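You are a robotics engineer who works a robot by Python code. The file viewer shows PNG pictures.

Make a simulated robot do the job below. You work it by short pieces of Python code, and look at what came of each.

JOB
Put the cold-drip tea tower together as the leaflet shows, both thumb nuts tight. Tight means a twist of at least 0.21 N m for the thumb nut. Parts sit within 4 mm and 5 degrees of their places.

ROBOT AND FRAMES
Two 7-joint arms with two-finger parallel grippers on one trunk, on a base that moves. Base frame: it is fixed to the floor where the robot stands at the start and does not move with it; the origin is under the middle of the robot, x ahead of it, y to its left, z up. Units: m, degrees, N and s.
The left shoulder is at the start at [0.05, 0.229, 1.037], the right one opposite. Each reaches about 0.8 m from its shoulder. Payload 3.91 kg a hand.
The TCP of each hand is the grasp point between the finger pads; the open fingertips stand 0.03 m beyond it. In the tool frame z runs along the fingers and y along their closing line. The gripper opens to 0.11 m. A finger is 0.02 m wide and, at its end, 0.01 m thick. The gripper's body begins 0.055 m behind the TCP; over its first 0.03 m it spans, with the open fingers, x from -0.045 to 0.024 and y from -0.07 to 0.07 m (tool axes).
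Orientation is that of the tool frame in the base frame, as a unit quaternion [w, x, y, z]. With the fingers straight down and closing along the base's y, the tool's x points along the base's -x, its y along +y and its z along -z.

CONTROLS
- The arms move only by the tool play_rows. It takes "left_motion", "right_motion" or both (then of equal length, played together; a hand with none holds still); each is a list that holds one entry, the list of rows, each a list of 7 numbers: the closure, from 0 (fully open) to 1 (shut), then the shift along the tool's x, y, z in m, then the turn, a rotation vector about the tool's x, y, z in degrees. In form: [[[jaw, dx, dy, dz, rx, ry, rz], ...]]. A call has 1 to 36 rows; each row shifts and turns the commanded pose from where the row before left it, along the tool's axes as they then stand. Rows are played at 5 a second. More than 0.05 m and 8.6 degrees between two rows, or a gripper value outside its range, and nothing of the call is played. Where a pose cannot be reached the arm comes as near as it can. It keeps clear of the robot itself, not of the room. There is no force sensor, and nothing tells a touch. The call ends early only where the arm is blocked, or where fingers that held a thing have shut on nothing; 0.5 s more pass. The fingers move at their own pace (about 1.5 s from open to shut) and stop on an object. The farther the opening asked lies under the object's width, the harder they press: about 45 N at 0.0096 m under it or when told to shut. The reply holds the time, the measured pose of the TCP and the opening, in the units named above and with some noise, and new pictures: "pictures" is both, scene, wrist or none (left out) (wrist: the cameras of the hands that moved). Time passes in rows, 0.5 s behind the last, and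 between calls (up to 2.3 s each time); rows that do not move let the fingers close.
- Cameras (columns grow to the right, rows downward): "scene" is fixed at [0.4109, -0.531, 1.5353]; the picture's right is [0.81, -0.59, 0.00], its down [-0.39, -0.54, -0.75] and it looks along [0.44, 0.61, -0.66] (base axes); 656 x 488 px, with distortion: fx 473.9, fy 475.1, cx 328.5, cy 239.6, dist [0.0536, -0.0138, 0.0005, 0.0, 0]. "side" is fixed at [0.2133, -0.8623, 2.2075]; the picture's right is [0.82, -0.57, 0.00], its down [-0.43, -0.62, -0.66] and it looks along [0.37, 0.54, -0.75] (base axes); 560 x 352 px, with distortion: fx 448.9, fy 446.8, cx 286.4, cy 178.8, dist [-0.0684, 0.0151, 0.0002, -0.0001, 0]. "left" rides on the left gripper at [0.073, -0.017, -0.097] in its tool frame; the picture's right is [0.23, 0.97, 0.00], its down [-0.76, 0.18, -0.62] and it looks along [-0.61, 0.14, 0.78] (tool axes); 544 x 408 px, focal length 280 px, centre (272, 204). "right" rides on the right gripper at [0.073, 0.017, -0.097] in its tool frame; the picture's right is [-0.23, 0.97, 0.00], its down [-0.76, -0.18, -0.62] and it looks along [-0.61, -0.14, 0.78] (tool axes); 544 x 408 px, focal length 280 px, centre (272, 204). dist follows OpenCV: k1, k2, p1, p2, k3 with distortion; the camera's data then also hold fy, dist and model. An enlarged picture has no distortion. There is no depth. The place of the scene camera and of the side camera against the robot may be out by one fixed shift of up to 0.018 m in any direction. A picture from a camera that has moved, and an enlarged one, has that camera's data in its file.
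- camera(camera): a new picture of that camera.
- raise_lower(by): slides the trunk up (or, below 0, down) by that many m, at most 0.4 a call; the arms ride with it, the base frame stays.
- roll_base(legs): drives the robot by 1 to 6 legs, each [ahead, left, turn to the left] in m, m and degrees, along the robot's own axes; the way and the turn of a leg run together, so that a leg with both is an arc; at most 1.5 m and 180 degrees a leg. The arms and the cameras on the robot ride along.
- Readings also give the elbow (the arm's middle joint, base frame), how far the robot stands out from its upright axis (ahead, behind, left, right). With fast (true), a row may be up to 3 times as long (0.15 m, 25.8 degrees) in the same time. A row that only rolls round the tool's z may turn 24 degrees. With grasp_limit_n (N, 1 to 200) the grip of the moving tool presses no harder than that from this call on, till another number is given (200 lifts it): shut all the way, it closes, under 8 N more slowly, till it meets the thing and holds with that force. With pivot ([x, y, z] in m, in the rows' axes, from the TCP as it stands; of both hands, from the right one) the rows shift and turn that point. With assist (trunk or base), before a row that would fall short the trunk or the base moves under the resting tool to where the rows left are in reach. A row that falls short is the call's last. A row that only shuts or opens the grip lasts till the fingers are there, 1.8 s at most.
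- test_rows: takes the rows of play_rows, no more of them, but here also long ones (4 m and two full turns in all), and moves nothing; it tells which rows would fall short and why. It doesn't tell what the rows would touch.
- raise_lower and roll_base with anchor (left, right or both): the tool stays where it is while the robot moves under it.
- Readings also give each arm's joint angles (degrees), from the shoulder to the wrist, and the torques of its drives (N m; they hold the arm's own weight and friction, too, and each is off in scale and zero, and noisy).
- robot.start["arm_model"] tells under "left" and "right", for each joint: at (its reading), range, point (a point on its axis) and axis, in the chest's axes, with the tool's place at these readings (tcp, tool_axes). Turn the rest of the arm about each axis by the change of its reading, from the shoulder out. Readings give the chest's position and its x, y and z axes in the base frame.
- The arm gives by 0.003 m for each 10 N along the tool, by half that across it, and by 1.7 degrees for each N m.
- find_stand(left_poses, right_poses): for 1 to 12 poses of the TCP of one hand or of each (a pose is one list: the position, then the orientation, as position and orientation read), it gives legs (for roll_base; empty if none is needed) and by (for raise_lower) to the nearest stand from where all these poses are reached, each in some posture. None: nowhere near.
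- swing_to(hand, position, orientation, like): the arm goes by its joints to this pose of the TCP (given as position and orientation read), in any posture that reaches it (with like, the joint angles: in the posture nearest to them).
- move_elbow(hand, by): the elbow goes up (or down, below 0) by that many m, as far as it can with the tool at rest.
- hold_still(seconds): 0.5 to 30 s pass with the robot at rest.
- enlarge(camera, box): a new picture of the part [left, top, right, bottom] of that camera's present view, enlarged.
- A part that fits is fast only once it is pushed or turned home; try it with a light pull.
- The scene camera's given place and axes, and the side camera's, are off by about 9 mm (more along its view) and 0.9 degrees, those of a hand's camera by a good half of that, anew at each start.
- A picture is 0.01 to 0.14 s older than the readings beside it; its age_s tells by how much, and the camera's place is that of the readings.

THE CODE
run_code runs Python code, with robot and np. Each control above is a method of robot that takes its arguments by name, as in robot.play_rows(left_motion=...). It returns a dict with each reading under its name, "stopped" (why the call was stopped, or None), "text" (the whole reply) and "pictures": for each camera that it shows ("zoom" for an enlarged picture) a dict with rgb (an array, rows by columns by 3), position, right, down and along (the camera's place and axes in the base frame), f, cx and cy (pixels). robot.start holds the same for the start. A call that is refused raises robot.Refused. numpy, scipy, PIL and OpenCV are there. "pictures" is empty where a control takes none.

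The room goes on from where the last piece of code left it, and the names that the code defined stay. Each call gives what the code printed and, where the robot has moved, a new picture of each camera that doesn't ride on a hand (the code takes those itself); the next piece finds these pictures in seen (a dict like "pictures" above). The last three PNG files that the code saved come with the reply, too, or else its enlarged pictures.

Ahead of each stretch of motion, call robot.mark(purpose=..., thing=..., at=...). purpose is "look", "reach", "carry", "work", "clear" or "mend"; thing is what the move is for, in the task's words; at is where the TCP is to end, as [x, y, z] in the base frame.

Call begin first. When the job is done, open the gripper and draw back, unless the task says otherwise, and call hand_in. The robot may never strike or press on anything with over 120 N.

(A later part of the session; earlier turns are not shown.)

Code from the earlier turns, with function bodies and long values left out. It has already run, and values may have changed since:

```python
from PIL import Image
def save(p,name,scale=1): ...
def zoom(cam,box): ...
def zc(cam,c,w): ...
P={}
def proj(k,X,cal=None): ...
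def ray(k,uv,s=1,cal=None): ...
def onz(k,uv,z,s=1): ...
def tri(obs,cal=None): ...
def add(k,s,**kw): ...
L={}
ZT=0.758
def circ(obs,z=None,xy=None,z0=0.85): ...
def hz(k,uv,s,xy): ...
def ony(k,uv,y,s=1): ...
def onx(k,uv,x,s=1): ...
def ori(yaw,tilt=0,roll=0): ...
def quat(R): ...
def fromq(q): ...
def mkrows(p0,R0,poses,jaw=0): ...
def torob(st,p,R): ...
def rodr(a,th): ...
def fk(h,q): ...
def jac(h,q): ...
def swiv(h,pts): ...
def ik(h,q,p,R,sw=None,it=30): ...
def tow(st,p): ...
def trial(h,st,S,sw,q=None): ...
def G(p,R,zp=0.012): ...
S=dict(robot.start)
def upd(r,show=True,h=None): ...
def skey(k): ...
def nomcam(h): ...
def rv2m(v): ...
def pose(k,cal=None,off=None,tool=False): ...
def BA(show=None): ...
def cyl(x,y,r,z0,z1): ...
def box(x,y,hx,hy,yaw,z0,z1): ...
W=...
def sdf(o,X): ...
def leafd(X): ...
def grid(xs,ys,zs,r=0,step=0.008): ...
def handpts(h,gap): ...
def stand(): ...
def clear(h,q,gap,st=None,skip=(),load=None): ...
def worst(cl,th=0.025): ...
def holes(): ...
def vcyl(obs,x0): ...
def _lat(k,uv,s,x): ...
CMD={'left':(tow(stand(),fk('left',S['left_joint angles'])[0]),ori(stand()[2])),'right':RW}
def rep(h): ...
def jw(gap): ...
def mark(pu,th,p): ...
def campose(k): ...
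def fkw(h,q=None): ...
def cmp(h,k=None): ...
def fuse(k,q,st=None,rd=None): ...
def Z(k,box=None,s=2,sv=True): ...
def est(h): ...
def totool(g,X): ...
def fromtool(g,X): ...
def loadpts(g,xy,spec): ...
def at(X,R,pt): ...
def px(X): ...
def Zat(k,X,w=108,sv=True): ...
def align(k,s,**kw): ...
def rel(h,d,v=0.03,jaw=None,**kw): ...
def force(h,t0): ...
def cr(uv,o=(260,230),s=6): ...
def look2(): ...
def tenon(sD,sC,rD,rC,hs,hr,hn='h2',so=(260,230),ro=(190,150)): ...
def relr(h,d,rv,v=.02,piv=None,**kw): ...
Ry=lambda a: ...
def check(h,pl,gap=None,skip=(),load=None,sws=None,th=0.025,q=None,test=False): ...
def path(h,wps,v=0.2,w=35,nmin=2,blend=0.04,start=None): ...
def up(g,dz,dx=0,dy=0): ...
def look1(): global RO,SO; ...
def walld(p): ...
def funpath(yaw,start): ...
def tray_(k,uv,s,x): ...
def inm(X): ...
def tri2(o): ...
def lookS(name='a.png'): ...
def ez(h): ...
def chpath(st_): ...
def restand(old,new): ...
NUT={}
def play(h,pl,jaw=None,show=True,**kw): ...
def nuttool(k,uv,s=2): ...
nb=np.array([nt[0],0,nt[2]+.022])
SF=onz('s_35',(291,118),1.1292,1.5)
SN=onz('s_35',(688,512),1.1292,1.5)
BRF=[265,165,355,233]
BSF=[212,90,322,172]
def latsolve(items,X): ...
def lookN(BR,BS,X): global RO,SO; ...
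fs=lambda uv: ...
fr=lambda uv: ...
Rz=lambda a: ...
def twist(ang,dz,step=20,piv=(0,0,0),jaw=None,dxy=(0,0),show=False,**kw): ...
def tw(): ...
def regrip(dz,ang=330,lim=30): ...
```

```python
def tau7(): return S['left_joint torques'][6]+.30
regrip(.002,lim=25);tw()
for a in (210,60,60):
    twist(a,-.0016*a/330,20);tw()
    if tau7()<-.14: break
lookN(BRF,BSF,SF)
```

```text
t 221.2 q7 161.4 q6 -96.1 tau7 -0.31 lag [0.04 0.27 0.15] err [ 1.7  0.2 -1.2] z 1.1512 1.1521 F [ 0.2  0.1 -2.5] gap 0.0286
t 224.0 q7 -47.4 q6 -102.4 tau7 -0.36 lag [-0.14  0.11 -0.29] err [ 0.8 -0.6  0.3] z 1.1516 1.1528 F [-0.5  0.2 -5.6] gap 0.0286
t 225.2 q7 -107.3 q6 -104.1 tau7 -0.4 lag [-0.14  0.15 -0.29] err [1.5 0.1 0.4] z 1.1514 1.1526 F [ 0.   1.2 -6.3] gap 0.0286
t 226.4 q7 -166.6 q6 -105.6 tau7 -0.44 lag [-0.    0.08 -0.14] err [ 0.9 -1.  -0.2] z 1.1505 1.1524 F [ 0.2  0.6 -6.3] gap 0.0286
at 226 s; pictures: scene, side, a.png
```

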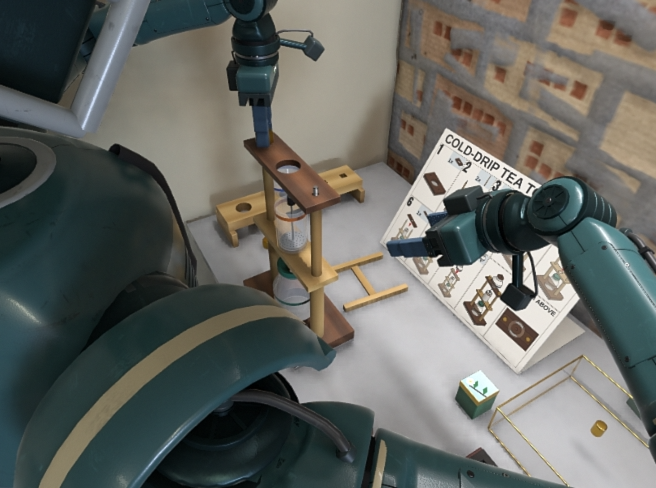

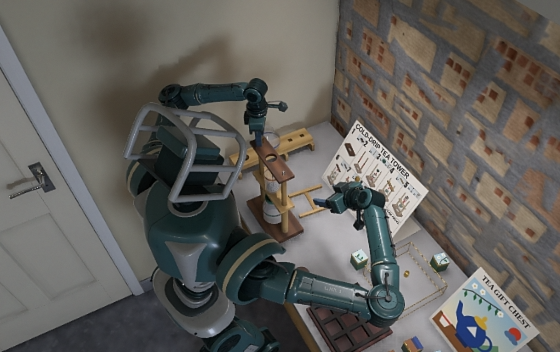

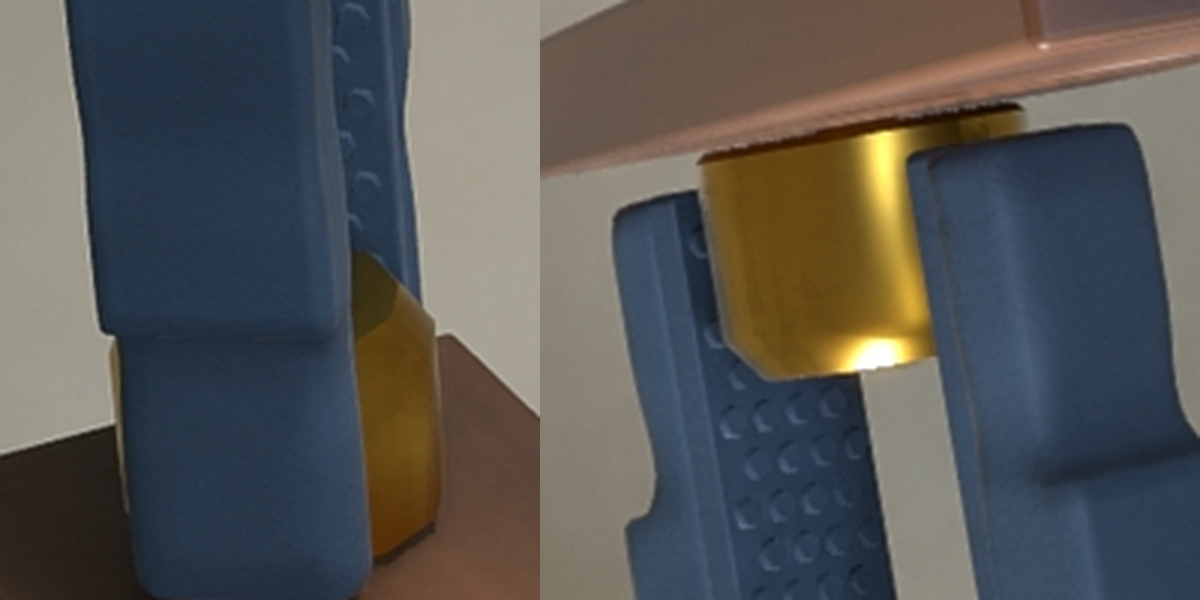

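```python
regrip(.001,ang=270,lim=25);tw();tot=0
for a in [60,30]+[15]*12:
    twist(a,-.00125*a/360,15);tot+=a;print(tot,end=' ');tw()
    if tau7()<-.2: break
lookN(BRF,BSF,SF);Z('l_39',[190,130,360,260],s=1)
```

```text
t 231.5 q7 102.2 q6 -98.6 tau7 -0.3 lag [ 0.15  0.13 -0.03] err [ 0.8 -0.7 -1.3] z 1.1504 1.1524 F [ 0.2  0.5 -0.2] gap 0.0286
60 t 232.9 q7 42.1 q6 -99.7 tau7 -0.3 lag [ 0.07 -0.02 -0.25] err [ 1.6 -0.3 -0.8] z 1.1507 1.1511 F [-0.7  0.7  0.4] gap 0.0286
90 t 233.8 q7 12.6 q6 -101.1 tau7 -0.31 lag [ 0.07 -0.09 -0.23] err [ 0.2 -0.3 -1. ] z 1.1505 1.1514 F [-0.5  0.5  0. ] gap 0.0286
105 t 234.6 q7 -2.4 q6 -100.8 tau7 -0.33 lag [-0.07 -0.12 -0.03] err [ 0.8 -0.2 -0. ] z 1.1513 1.1514 F [-0.2  1.4  3.8] gap 0.0286
120 t 235.7 q7 -17.2 q6 -101.6 tau7 -0.31 lag [-0.   -0.08 -0.09] err [ 0.8 -0.8  0.1] z 1.1514 1.1515 F [-0.1  0.8  4. ] gap 0.0286
135 t 236.5 q7 -31.6 q6 -102.3 tau7 -0.62 lag [-0.01  0.03  0.46] err [ 0.8 -0.6 -0.1] z 1.1511 1.1516 F [-0.5  1.1  2.5] gap 0.0286
at 236 s; pictures: scene, side, a.png, l_39.png
```

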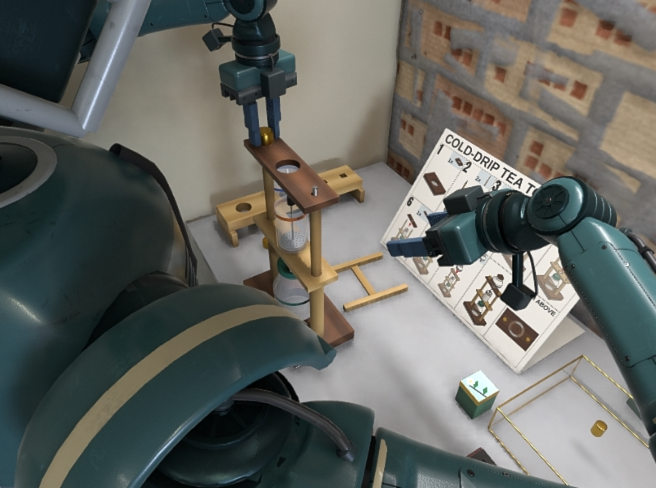

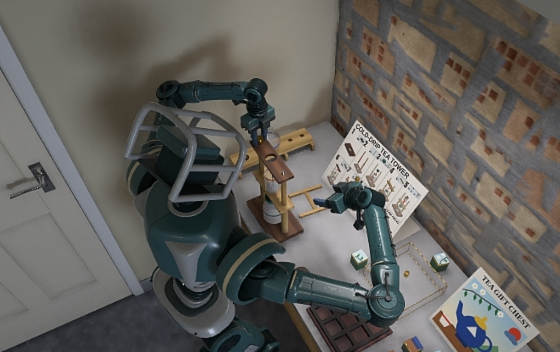

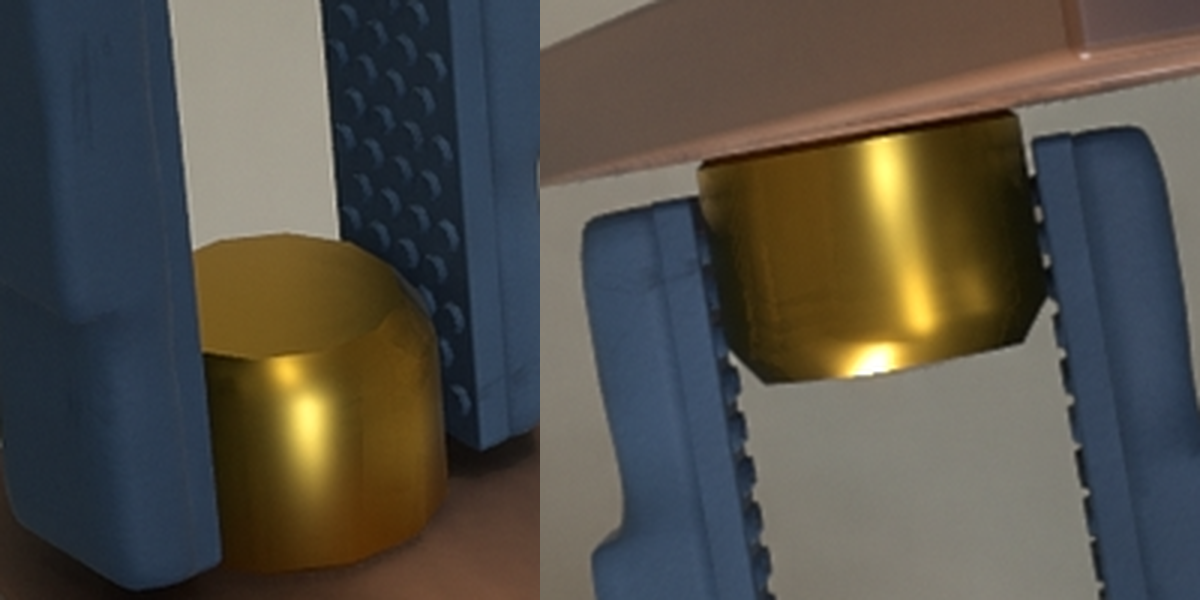

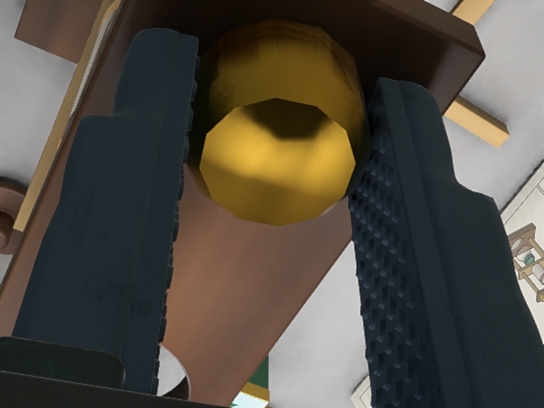

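```python
Z('s_40a',[235,120,345,215],sv=False)
twist(3,0,3);tw()
Z('s_40',[235,120,345,215]);Z('s_41',[235,255,365,355]);Z('l_40',[190,130,360,260],s=1)
```

```text
t 237.3 q7 -34.3 q6 -102.4 tau7 -0.73 lag [-0.11  0.03  0.73] err [ 0.3 -0.5  0. ] z 1.1513 1.1510 F [-0.8  0.4  3.2] gap 0.0286
at 237 s; pictures: scene, side, s_40.png, s_41.png, l_40.png
```

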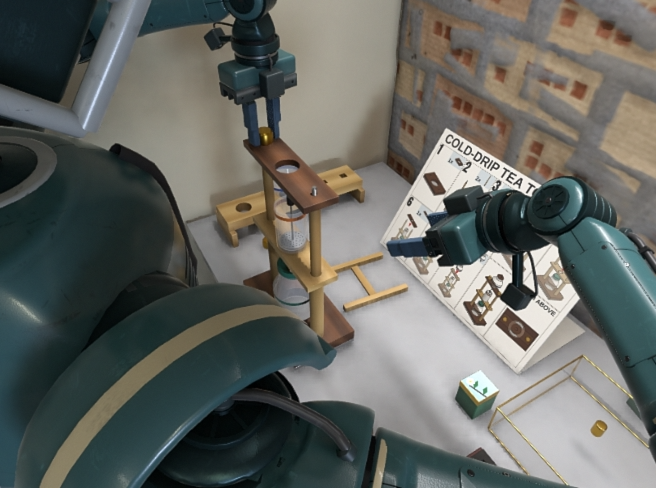

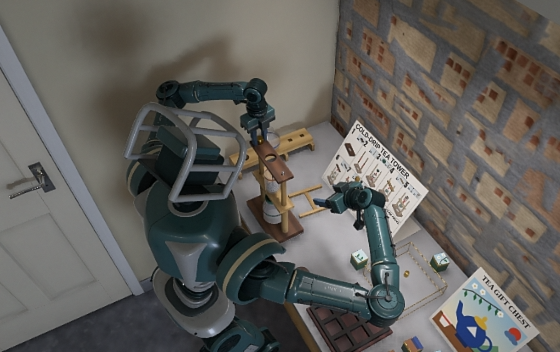

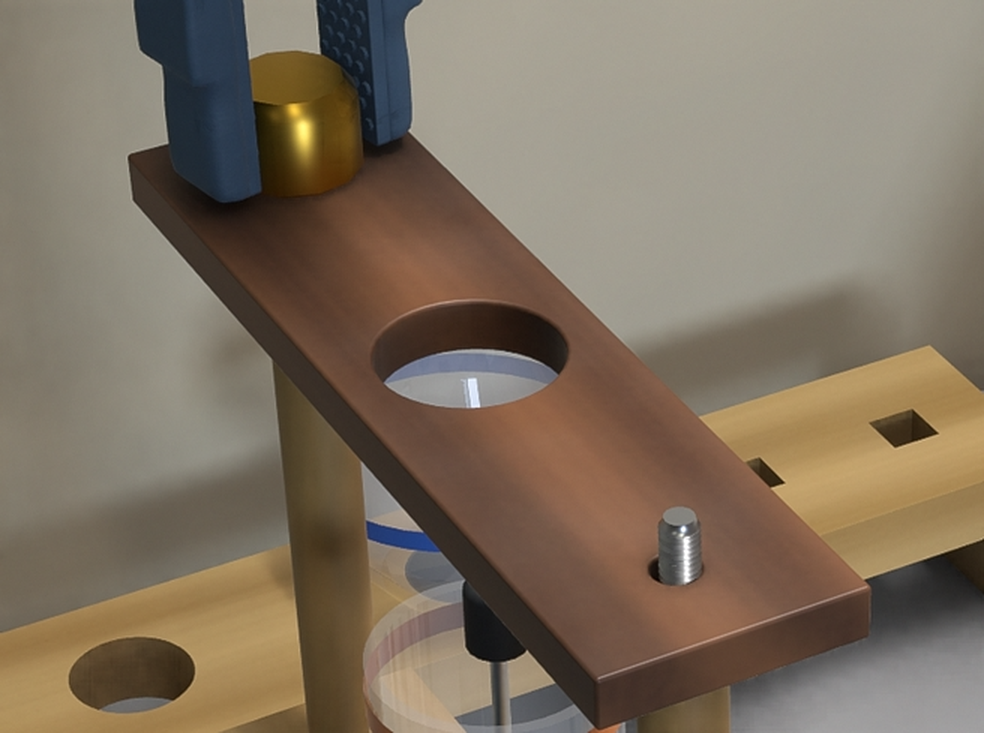

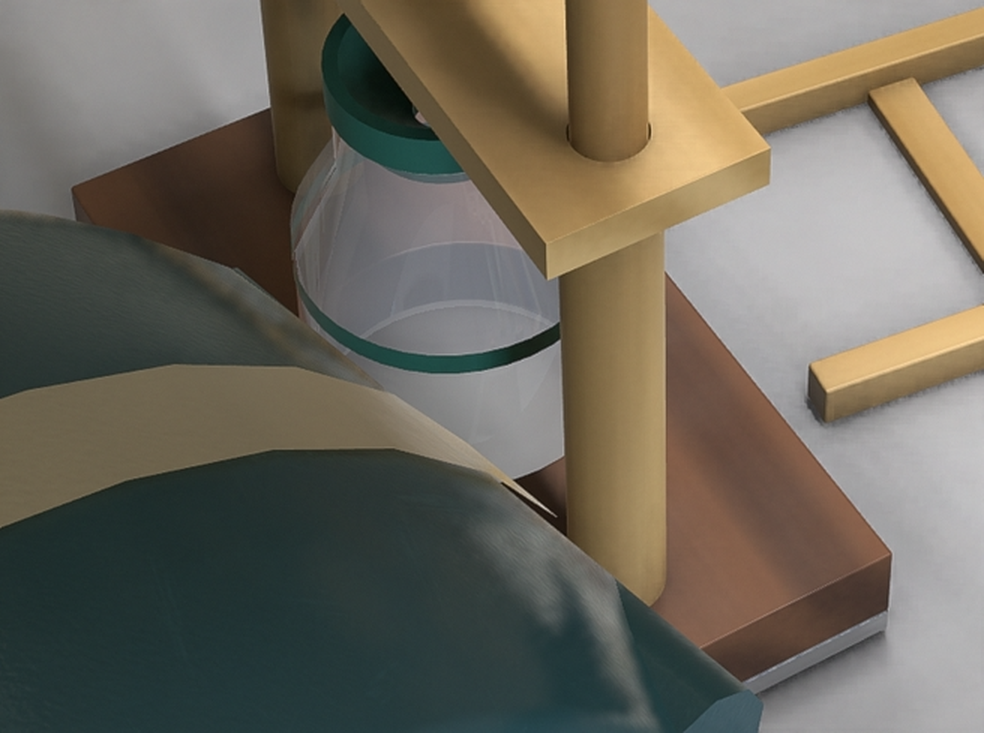

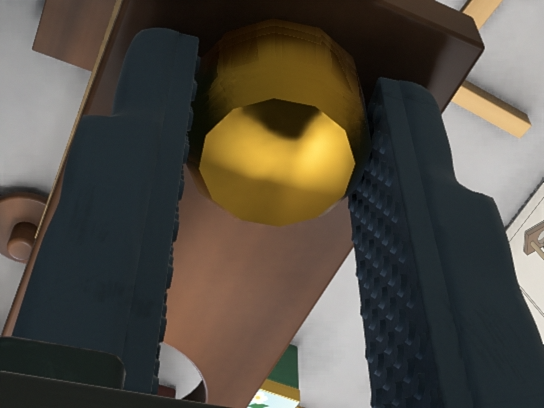

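```python
print('base corner',proj('s_41',L['bC'])*1.5,proj('s_41',L['bA'])*1.5)
mark('clear','first thumb nut',CMD['left'][0]+[0,0,.04])
p,R=CMD['left'];R=R*Rz(-.8)
play('left',[(p,R),(p,R),(p,R)],[1,1,jw(.045)],show=False)
W['n1']=[cyl(SF[0],SF[1],.015,1.117,1.139)]
n2=NUT['n2'][0];Rn=ori(NUT['n2'][1]);gn=(np.array([n2[0],n2[1],ZT+.034]),Rn)
c0=CMD['left'];pl=path('left',[up(c0,.032),(np.array([.785,.235,1.16]),ori(-55)),(np.array([.795,.24,.9]),ori(15)),up(gn,.026,-.0005,0)],v=[.08,.16,.18,.1],w=40,blend=.012)
check('left',pl+[gn],.045,th=.03)
mark('reach','second thumb nut',gn[0])
play('left',pl);cmp('left');Z('l_42',[190,100,360,230]);Z('s_42',[235,120,345,215]);Z('r_42',BRF,s=1.5)
```

```text
base corner [891.5544 552.0321] [ 72.3808 187.2763]
sw 94 n 23 margin (9, 6, 3) err 0.000 [ 64.  43. -95.  67.  81. -61.  43.] {'fing-table': (4, 22), 'fing-n1': (6, 0), 'fing-n2': (6, 22), 'fing-rack': (7, 22), 'fing-top': (7, 0), 'fing-post2': (12, 0), 'body-rack': (24, 22)}
left t 243.5 pos [0.8041 0.2411 0.8183] err mm [ 2.2 -0.4  0.3] deg [-0.19  0.31 -0.15] gap 0.0447 
  q [66.8, 45.5, -95.7, 70.9, 81.1, -64.0, 44.0] sw 93 tau [12.42, 1.98, 5.09, 1.96, -0.31, 0.21, -0.21] elbow [0.5461, 0.3129, 1.1451] chest z 1.2373
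read [ 2.2 -0.4  0.3] [-0.19  0.31 -0.15]
fk [1.1 0.1 1. ] [ 0.    0.16 -0.18]
at 244 s; pictures: scene, side, l_42.png, s_42.png, r_42.png
```

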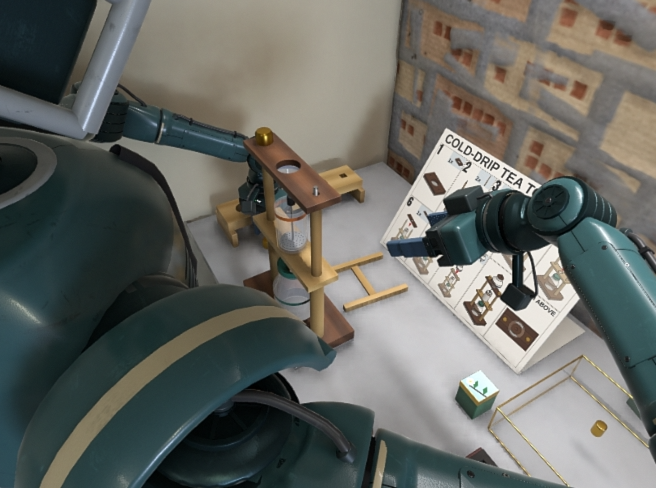

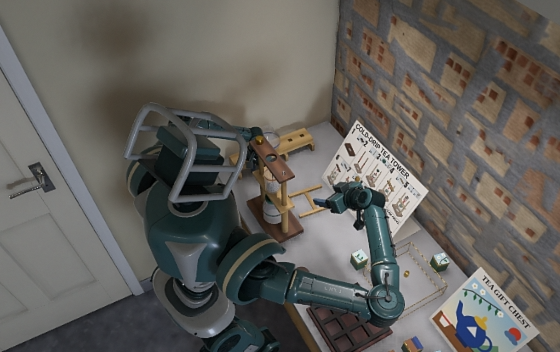

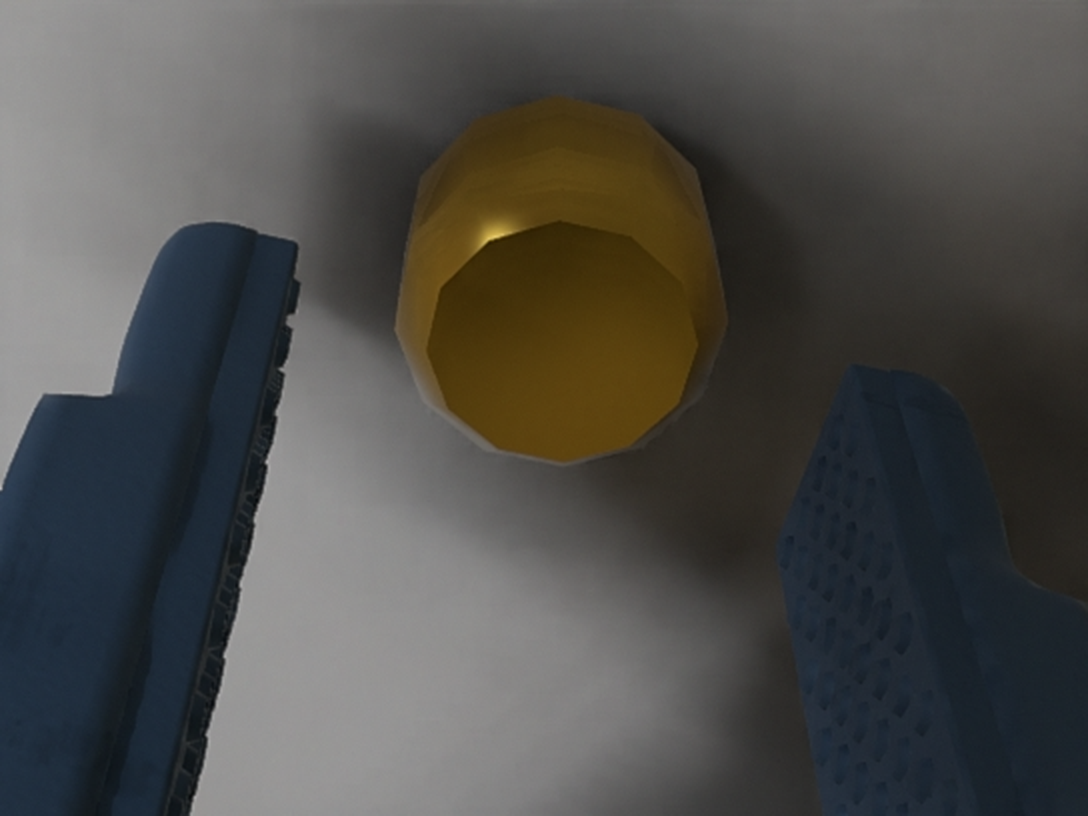

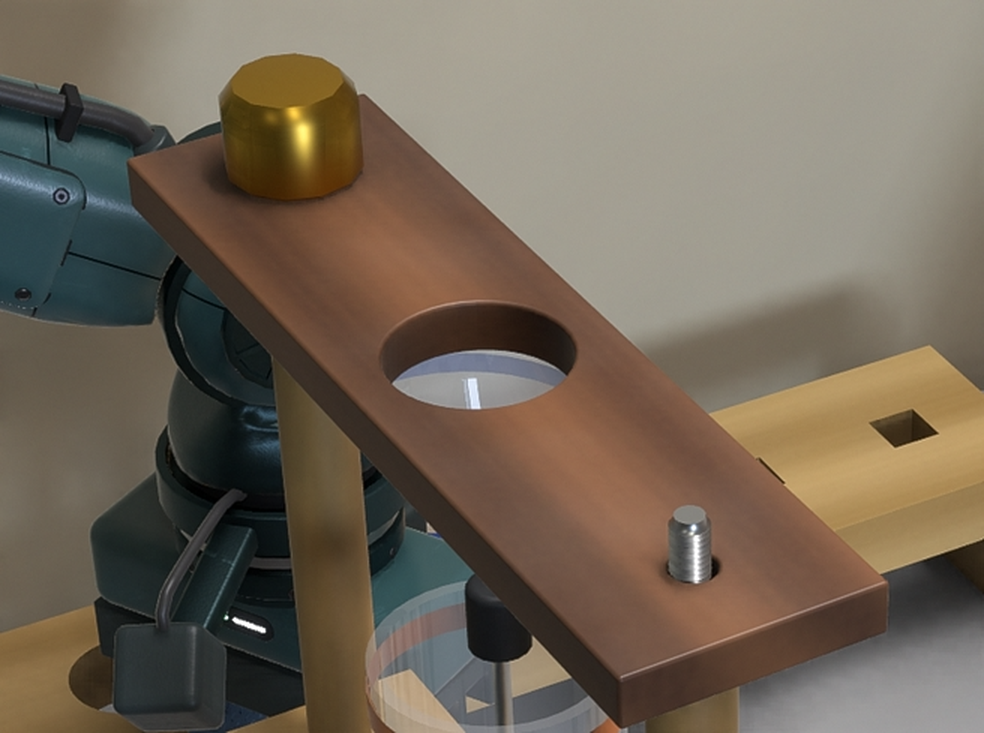

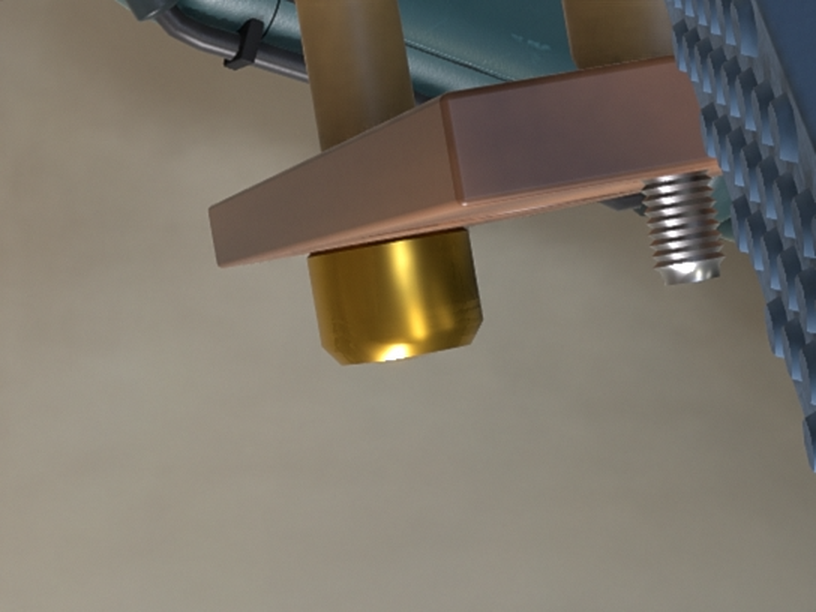

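```python
import inspect
save(P['l_42'],'l_42.png',2)
```

```text
at 244 s; pictures: l_42.png
```

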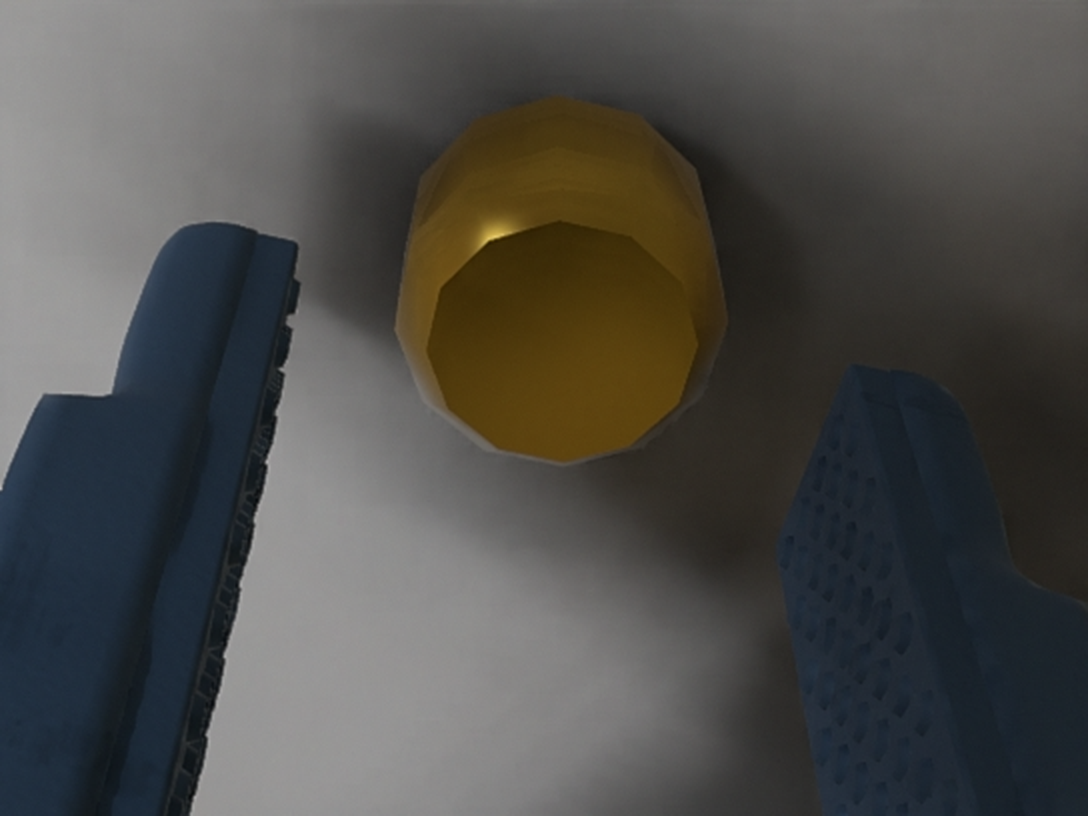

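```python
k='l_42';e=P[k]['tcp']
cs=[(561,222),(633,238),(684,284),(697,345),(680,404),(630,447),(562,461),(497,449),(446,407),(427,349),(441,288),(491,240)]
Xs=np.array([onz(k,c,.780,2) for c in cs]);Xc=Xs.mean(0);print(Xc,np.round(np.linalg.norm(Xs-Xc,axis=1),4),np.round(np.degrees(np.arctan2(*(Xs-Xc)[:,[1,0]].T))%30,1))
print(e[0],fromtool(e,[0,0,.015]),L['n2'],gn[0]);cmp('left',k)
X=(Xc+np.r_[gn[0][:2],.78])/2;d=X-fromtool(e,[0,0,.015]);print(d)
```

```text
[0.8024 0.2415 0.78  ] [0.0118 0.0119 0.012  0.0118 0.0121 0.012  0.0117 0.012  0.012  0.0119 0.0119 0.0119] [ 9.5  9.   8.9  9.4 10.   9.9  8.8  9.1  8.4  9.1  9.6  9.4]
[0.8037 0.2411 0.8187] [0.8036 0.2411 0.8037] [0.8027 0.2413 0.7795] [0.8024 0.2415 0.792 ]
read [ 2.2 -0.4  0.3] [-0.19  0.31 -0.15]
fk [1.1 0.1 1. ] [ 0.    0.16 -0.18]
cam [ 1.8 -0.3  0.7] [-0.04  0.21 -0.15]
[-0.0012  0.0004 -0.0237]
at 244 s; pictures: none, as the robot has not moved
```

```python
rel('left',[d[0],d[1],.792-e[0][2]],v=.05,show=False)
play('left',[CMD['left']],1.0,grasp_limit_n=30)
cmp('left');print(est('left')[0])
Z('l_43',[190,150,354,273])
nb2=totool(est('left'),[X[0],X[1],ZT]);print(nb2,nb)
W.pop('n2')
```

```text
left t 246.3 pos [0.8025 0.2425 0.7903] err mm [ 1.9  0.7 -1. ] deg [-0.16  0.2  -0.15] gap 0.0285 
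  q [63.7, 43.2, -95.5, 66.6, 80.7, -61.2, 42.4] sw 94 tau [12.3, 2.39, 4.84, 2.01, -0.36, 0.13, -0.28] elbow [0.5459, 0.3009, 1.1284] chest z 1.2373
read [ 1.9  0.7 -1. ] [-0.16  0.2  -0.15]
fk [ 0.9 -0.2 -0.2] [-0.02  0.17 -0.22]
[0.8018 0.2418 0.7909]
[-0.0005 -0.0006  0.0329] [-0.0004  0.      0.0339]
at 246 s; pictures: scene, side, l_43.png
```

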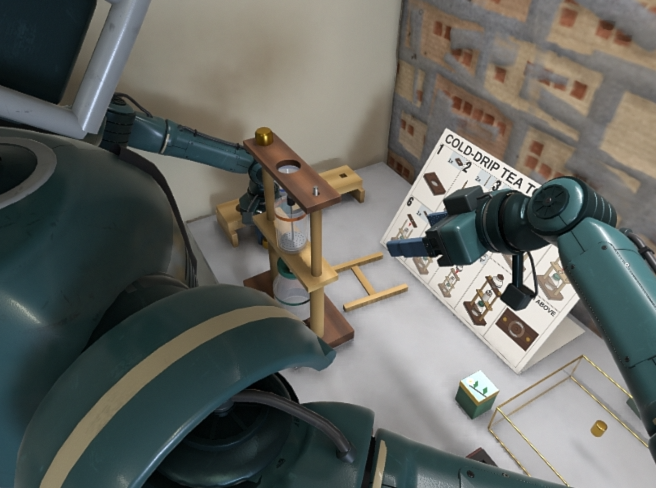

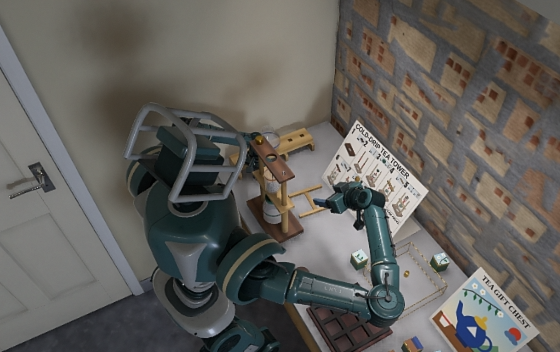

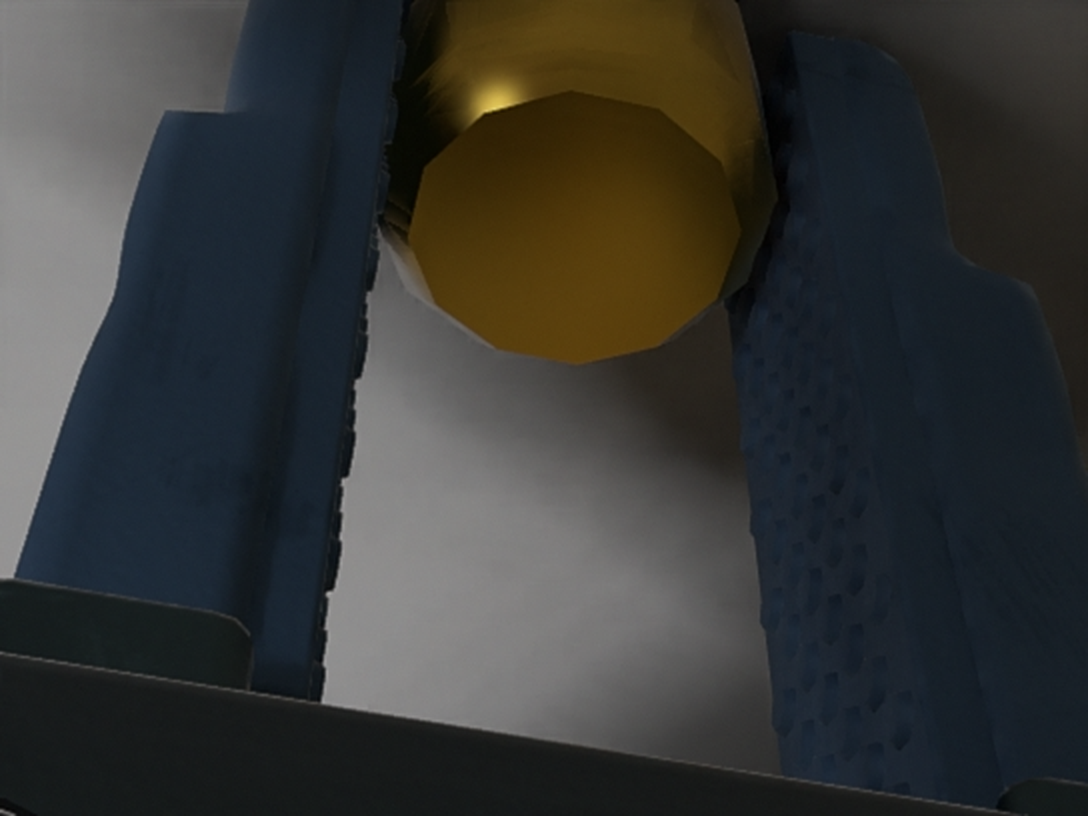

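```python
k='l_43';e=P[k]['tcp']
cs=[(574,92),(658,108),(720,161),(740,230),(721,297),(662,347),(577,365),(497,350),(434,303),(409,236),(427,165),(486,111)]
Xs=np.array([onz(k,c,.780,2) for c in cs]);Xc=Xs.mean(0);print(Xc,np.linalg.norm(Xs-Xc,axis=1).mean(),totool(e,Xc),totool(e,Xc-[0,0,.022]))
nb2=np.array([-.0003,0,.0331])
gS=at(np.array(SN)+[0,0,.004],ori(86),nb2)
g0=CMD['left']
wps=[up(g0,.07,-.003,-.003),(np.array([.775,.215,1.14]),ori(50)),(np.array([.76,.17,1.205]),ori(60)),(np.array([.737,-.03,1.205]),ori(83)),up(gS,.02),gS]
pl=path('left',wps,v=[.15,.22,.2,.2,.12,.05],w=35,blend=.03)
ld=np.array([[0,0,.022,.015]])
check('left',pl,load=ld,test=True)
```

```text
[0.8016 0.2415 0.78  ] 0.011910886744274596 [0.0002 0.0001 0.0107] [0.0001 0.0001 0.0327]
sw 112 n 22 margin (6, 6, 11) err 0.000 [104.  23. -84. 104. 106. -98. 160.] {'load-post1': (0, 21), 'load-table': (2, 0), 'cam-top': (6, 6), 'fing-post1': (9, 21), 'fing-table': (9, 0), 'load-top': (12, 21), 'fing-rack': (14, 0), 'cam-n1': (16, 7), 'fing-top': (19, 21), 'cam-post2': (23, 6)}
every row is in reach
at 246 s; pictures: scene, side
```

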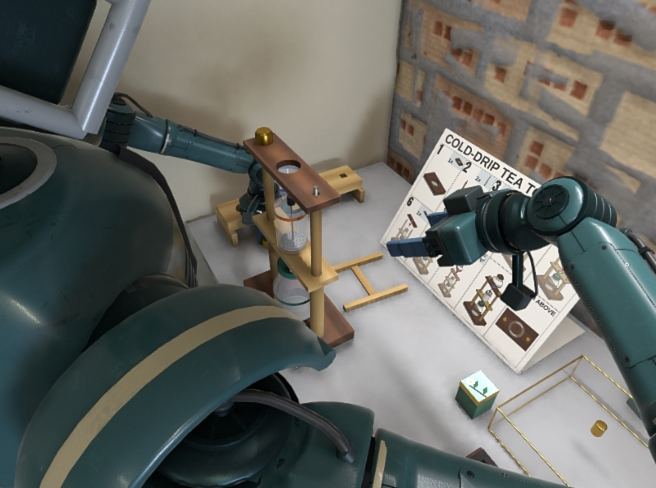

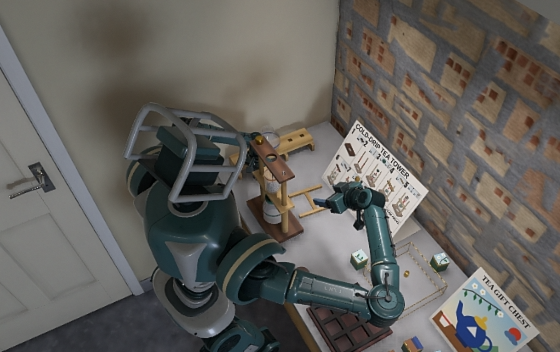

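```python
nb2=np.array([0,0,.0329])
gS=at(np.array(SN)+[0,0,.004],ori(86),nb2)
wps=[up(g0,.07,-.003,-.003),(np.array([.795,.236,1.08]),ori(25)),(np.array([.785,.205,1.195]),ori(42)),(np.array([.775,.11,1.198]),ori(60)),(np.array([.737,-.04,1.192]),ori(84)),up(gS,.015),gS]
pl=path('left',wps,v=[.15,.22,.2,.2,.2,.12,.05],w=35,blend=.03)
check('left',pl,load=ld,test=True,th=.04)
```

```text
sw 113 n 22 margin (7, 6, 11) err 0.000 [105.  23. -85. 104. 106. -97. 160.] {'load-post1': (0, 21), 'load-table': (2, 0), 'fing-post1': (9, 21), 'fing-table': (9, 0), 'load-top': (12, 21), 'fing-rack': (14, 0), 'fing-top': (19, 21), 'load-n1': (25, 14), 'fing-n1': (28, 14), 'body-rack': (29, 0), 'cam-top': (30, 6), 'load-rack': (30, 0), 'body-bulb': (32, 0), 'cam-shelf': (33, 2), 'load-post2': (37, 13), 'fing-post2': (38, 14)}
every row is in reach
at 246 s; pictures: scene, side
```

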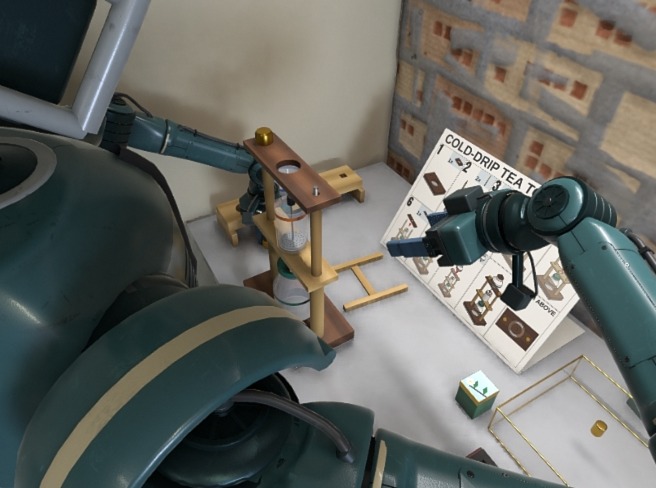

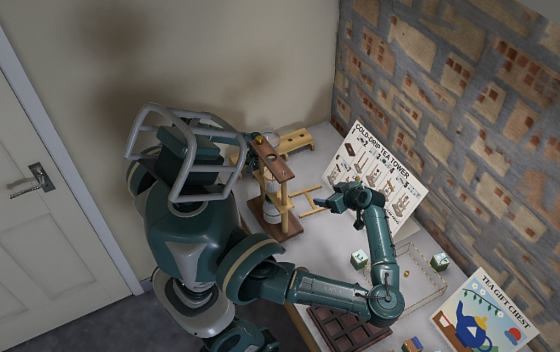

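```python
BRN=[295,165,385,233];BSN=[262,145,372,227]
lookN(BRN,BSN,np.array(SN));P['r_ref']=P['r_38'];P['s_ref']=P['s_38']
Image.open('a.png').save('ref.png')
mark('carry','second thumb nut',gS[0]-[0,0,.011])
play('left',pl)
cmp('left');t0=np.array(S['left_joint torques'])
print('nut-stud',np.round((fromtool(est('left'),nb2)-SN)*1000,1))
lookN(BRN,BSN,np.array(SN))
```

```text
left t 251.1 pos [ 0.7339 -0.06    1.165 ] err mm [ 1.5 -0.7 -1.1] deg [ 0.16 -0.01 -0.13] gap 0.0285 
  q [108.9, 23.0, -89.7, 104.1, 108.7, -93.3, 158.5] sw 118 tau [11.62, -0.05, 6.05, -0.86, -0.46, 0.17, -0.42] elbow [0.6253, 0.2153, 1.3309] chest z 1.2375
read [ 1.5 -0.7 -1.1] [ 0.16 -0.01 -0.13]
fk [ 0.3 -1.6 -1.1] [ 0.16 -0.01 -0.08]
nut-stud [ 0.6 -1.3  2.9]
at 251 s; pictures: scene, side, ref.png, a.png
```

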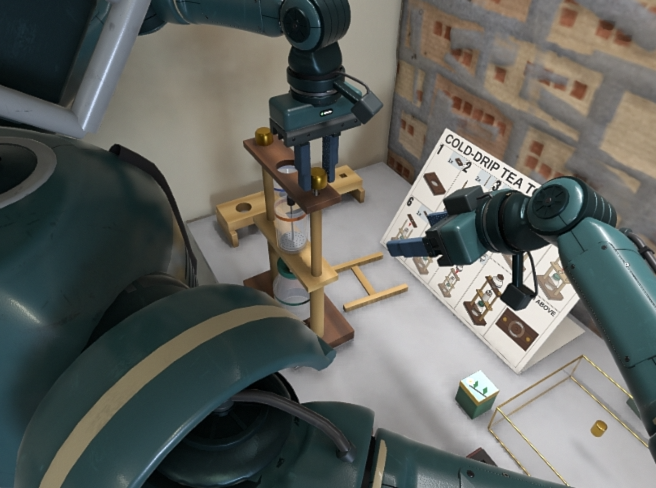

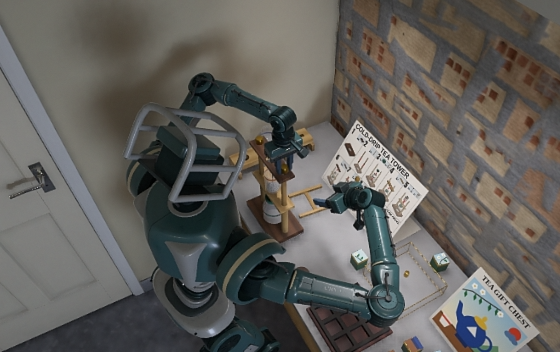

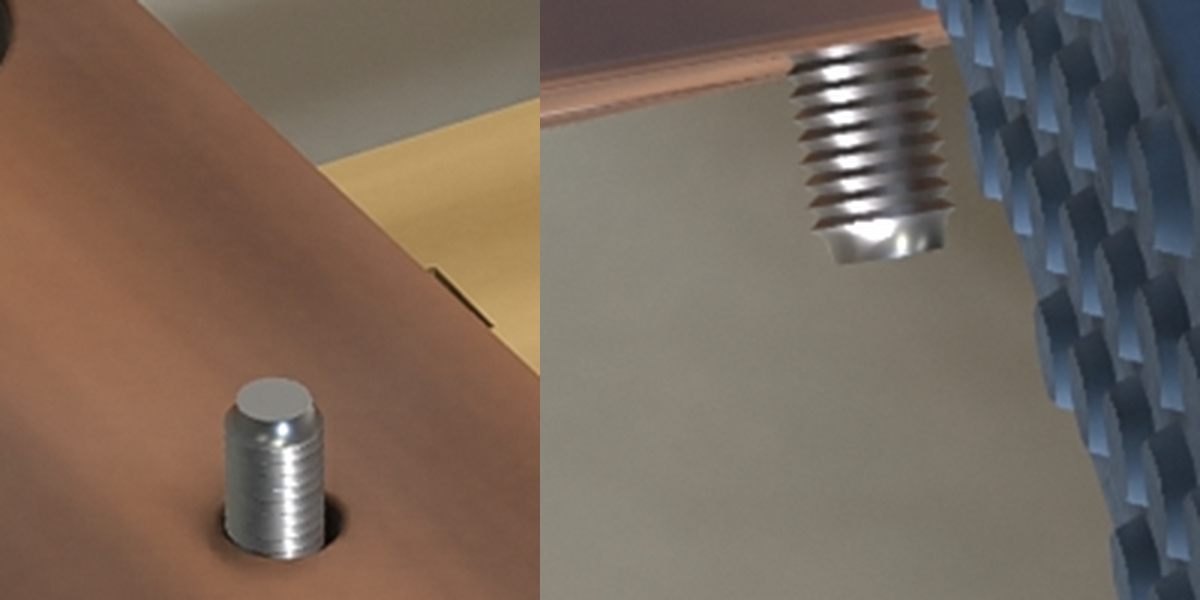

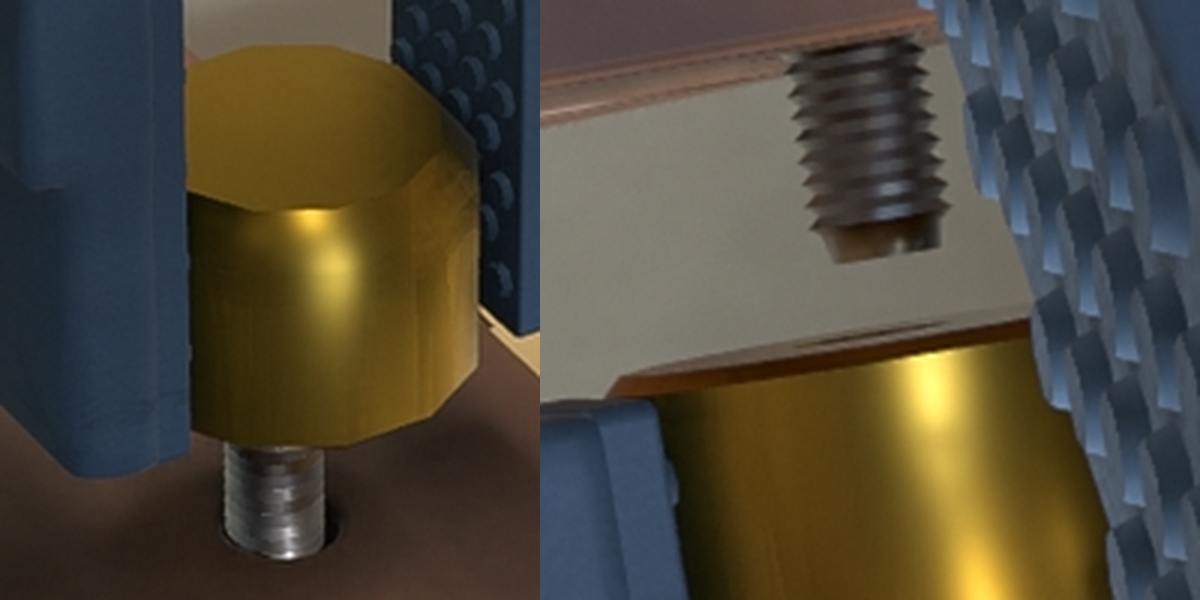

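```python
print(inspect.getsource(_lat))
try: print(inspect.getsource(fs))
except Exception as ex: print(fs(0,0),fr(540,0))
SNa=np.array(SN)
for k,f,pts in [('s_38',fs,[(275,400),(478,365),(478,160),(290,127),(224,500),(325,500)]),('r_38',fr,[(888,256),(873,335),(606,398),(856,48),(795,347),(952,322)])]:
    for p in pts: print(k,p,hz(k,f(*p),1,SNa), round(_lat(k,f(*p),1,SNa)*1000,2))
print(latsolve([('s_38',fs(291,400),fs(275,400),1),('r_38',fr(873,335),fr(888,256),1)],SNa))
for k,uv in [('s_38',fs(275,400)),('r_38',fr(888,256))]:
    c,d=ray(k,uv,1);n=np.array([d[1],-d[0]]);print(k,n/np.linalg.norm(n))
```

```text
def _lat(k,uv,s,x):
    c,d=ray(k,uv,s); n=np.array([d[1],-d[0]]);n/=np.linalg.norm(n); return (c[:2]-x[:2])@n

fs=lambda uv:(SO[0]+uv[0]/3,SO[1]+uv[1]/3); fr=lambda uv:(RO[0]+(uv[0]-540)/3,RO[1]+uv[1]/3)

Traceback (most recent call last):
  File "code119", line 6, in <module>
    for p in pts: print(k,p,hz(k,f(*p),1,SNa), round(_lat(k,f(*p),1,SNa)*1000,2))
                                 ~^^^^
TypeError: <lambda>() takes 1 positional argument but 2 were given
at 251 s; pictures: none, as the robot has not moved
```

```python
for k,f,pts in [('s_38',fs,[(275,400),(478,365),(478,160),(290,127),(224,500),(325,500)]),('r_38',fr,[(888,256),(873,335),(606,398),(856,48),(795,347),(952,322)])]:
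    for p in pts: print(k,p,hz(k,f(p),1,SNa), round(_lat(k,f(p),1,SNa)*1000,2))
print(latsolve([('s_38',fs((291,400)),fs((275,400)),1),('r_38',fr((873,335)),fr((888,256)),1)],SNa))
for k,uv in [('s_38',fs((275,400))),('r_38',fr((888,256)))]:
    c,d=ray(k,uv,1);n=np.array([d[1],-d[0]]);print(k,n/np.linalg.norm(n))
```

```text
s_38 (275, 400) (1.1285, 0.0004) 0.38
s_38 (478, 365) (1.132, 0.0165) 16.55
s_38 (478, 160) (1.1513, 0.0164) 16.43
s_38 (290, 127) (1.1542, 0.0018) 1.8
s_38 (224, 500) (1.1188, -0.0038) -3.82
s_38 (325, 500) (1.1187, 0.0043) 4.31
r_38 (888, 256) (1.1294, -0.0009) -0.93
r_38 (873, 335) (1.1336, 0.0006) 0.59
r_38 (606, 398) (1.1347, 0.0156) 15.6
r_38 (856, 48) (1.1177, -0.0011) -1.09
r_38 (795, 347) (1.1336, 0.0049) 4.88
r_38 (952, 322) (1.1336, -0.0037) -3.74
[0.0016 0.    ]
s_38 [ 0.8243 -0.5662]
r_38 [0.9753 0.2209]
at 251 s; pictures: none, as the robot has not moved
```

```python
rel('left',[-.0013,0,-.0028],v=.02);cmp('left')
print('nut-stud',np.round((fromtool(est('left'),nb2)-SN)*1000,1))
lookN(BRN,BSN,SNa)
```

```text
left t 251.8 pos [ 0.7323 -0.0606  1.1637] err mm [ 1.2 -1.3  0.4] deg [ 0.16 -0.01 -0.13] gap 0.0285 
  q [108.8, 23.3, -89.8, 104.5, 108.6, -93.2, 158.6] sw 118 tau [11.89, 0.95, 6.61, -0.42, -0.3, 0.22, -0.23] elbow [0.6254, 0.2208, 1.3311] chest z 1.2375
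read [ 1.2 -1.3  0.4] [ 0.16 -0.01 -0.13]
fk [ 0.7 -0.2  0.3] [ 0.19  0.02 -0.04]
nut-stud [-0.5 -0.4  1.5]
at 252 s; pictures: scene, side, a.png
```

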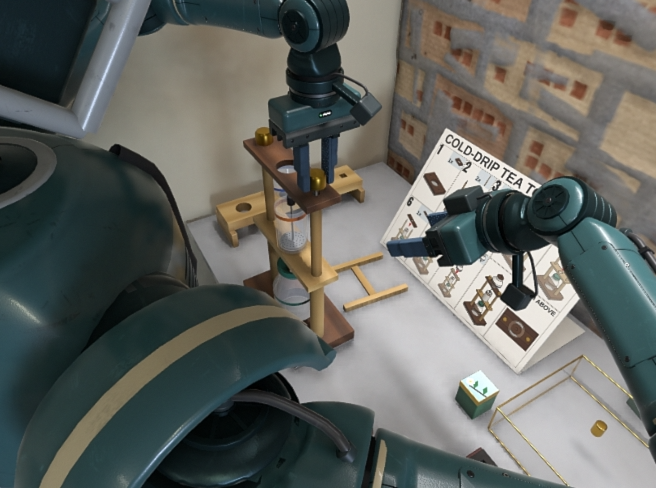

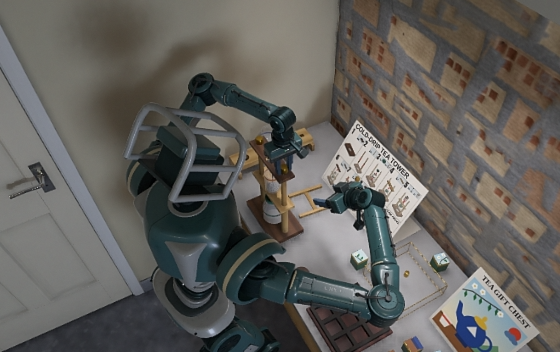

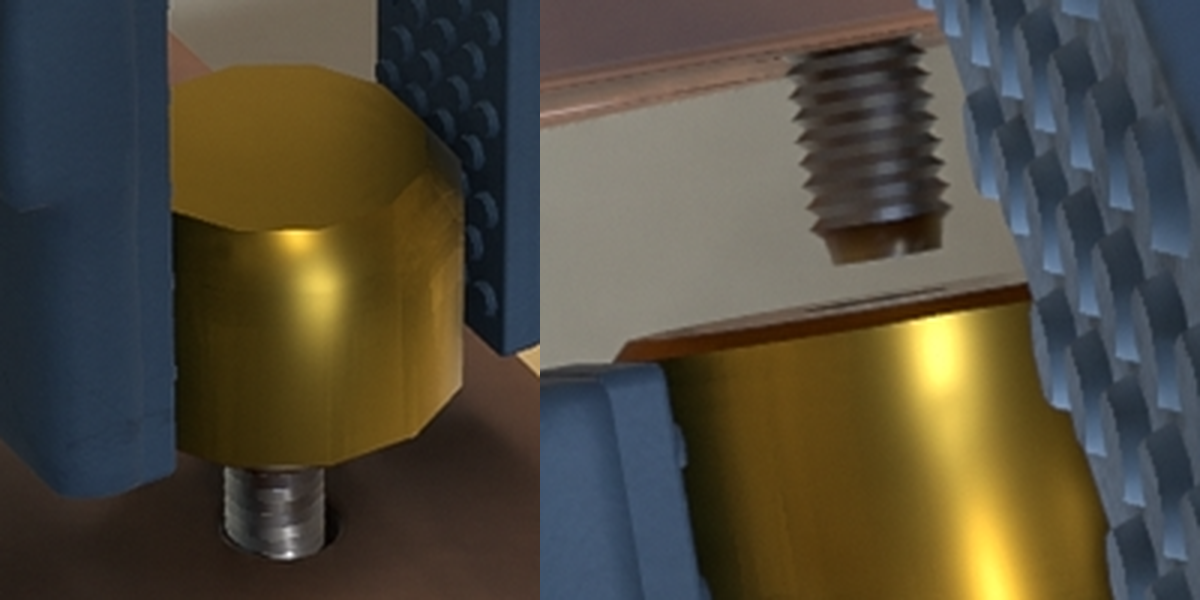

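```python
t0=np.array(S['left_joint torques'])
g=CMD['left']
play('left',path('left',[up(g,-.002,-.0003,-.0002),up(g,-.0093,-.0003,-.0002)],v=.015,blend=.002),show=False)
tw();cmp('left')
lookN(BRN,BSN,SNa)
```

```text
t 253.3 q7 158.9 q6 -92.3 tau7 -0.2 lag [ 0.14  0.13 -0.09] err [ 0.5 -0.3 -0.5] z 1.1535 1.1538 F [-0.  -0.2 -2.7] gap 0.0285
read [ 1.5  0.2 -0.2] [ 0.08  0.08 -0.13]
fk [ 0.5 -0.3 -0.5] [ 0.14  0.13 -0.09]
at 253 s; pictures: scene, side, a.png
```

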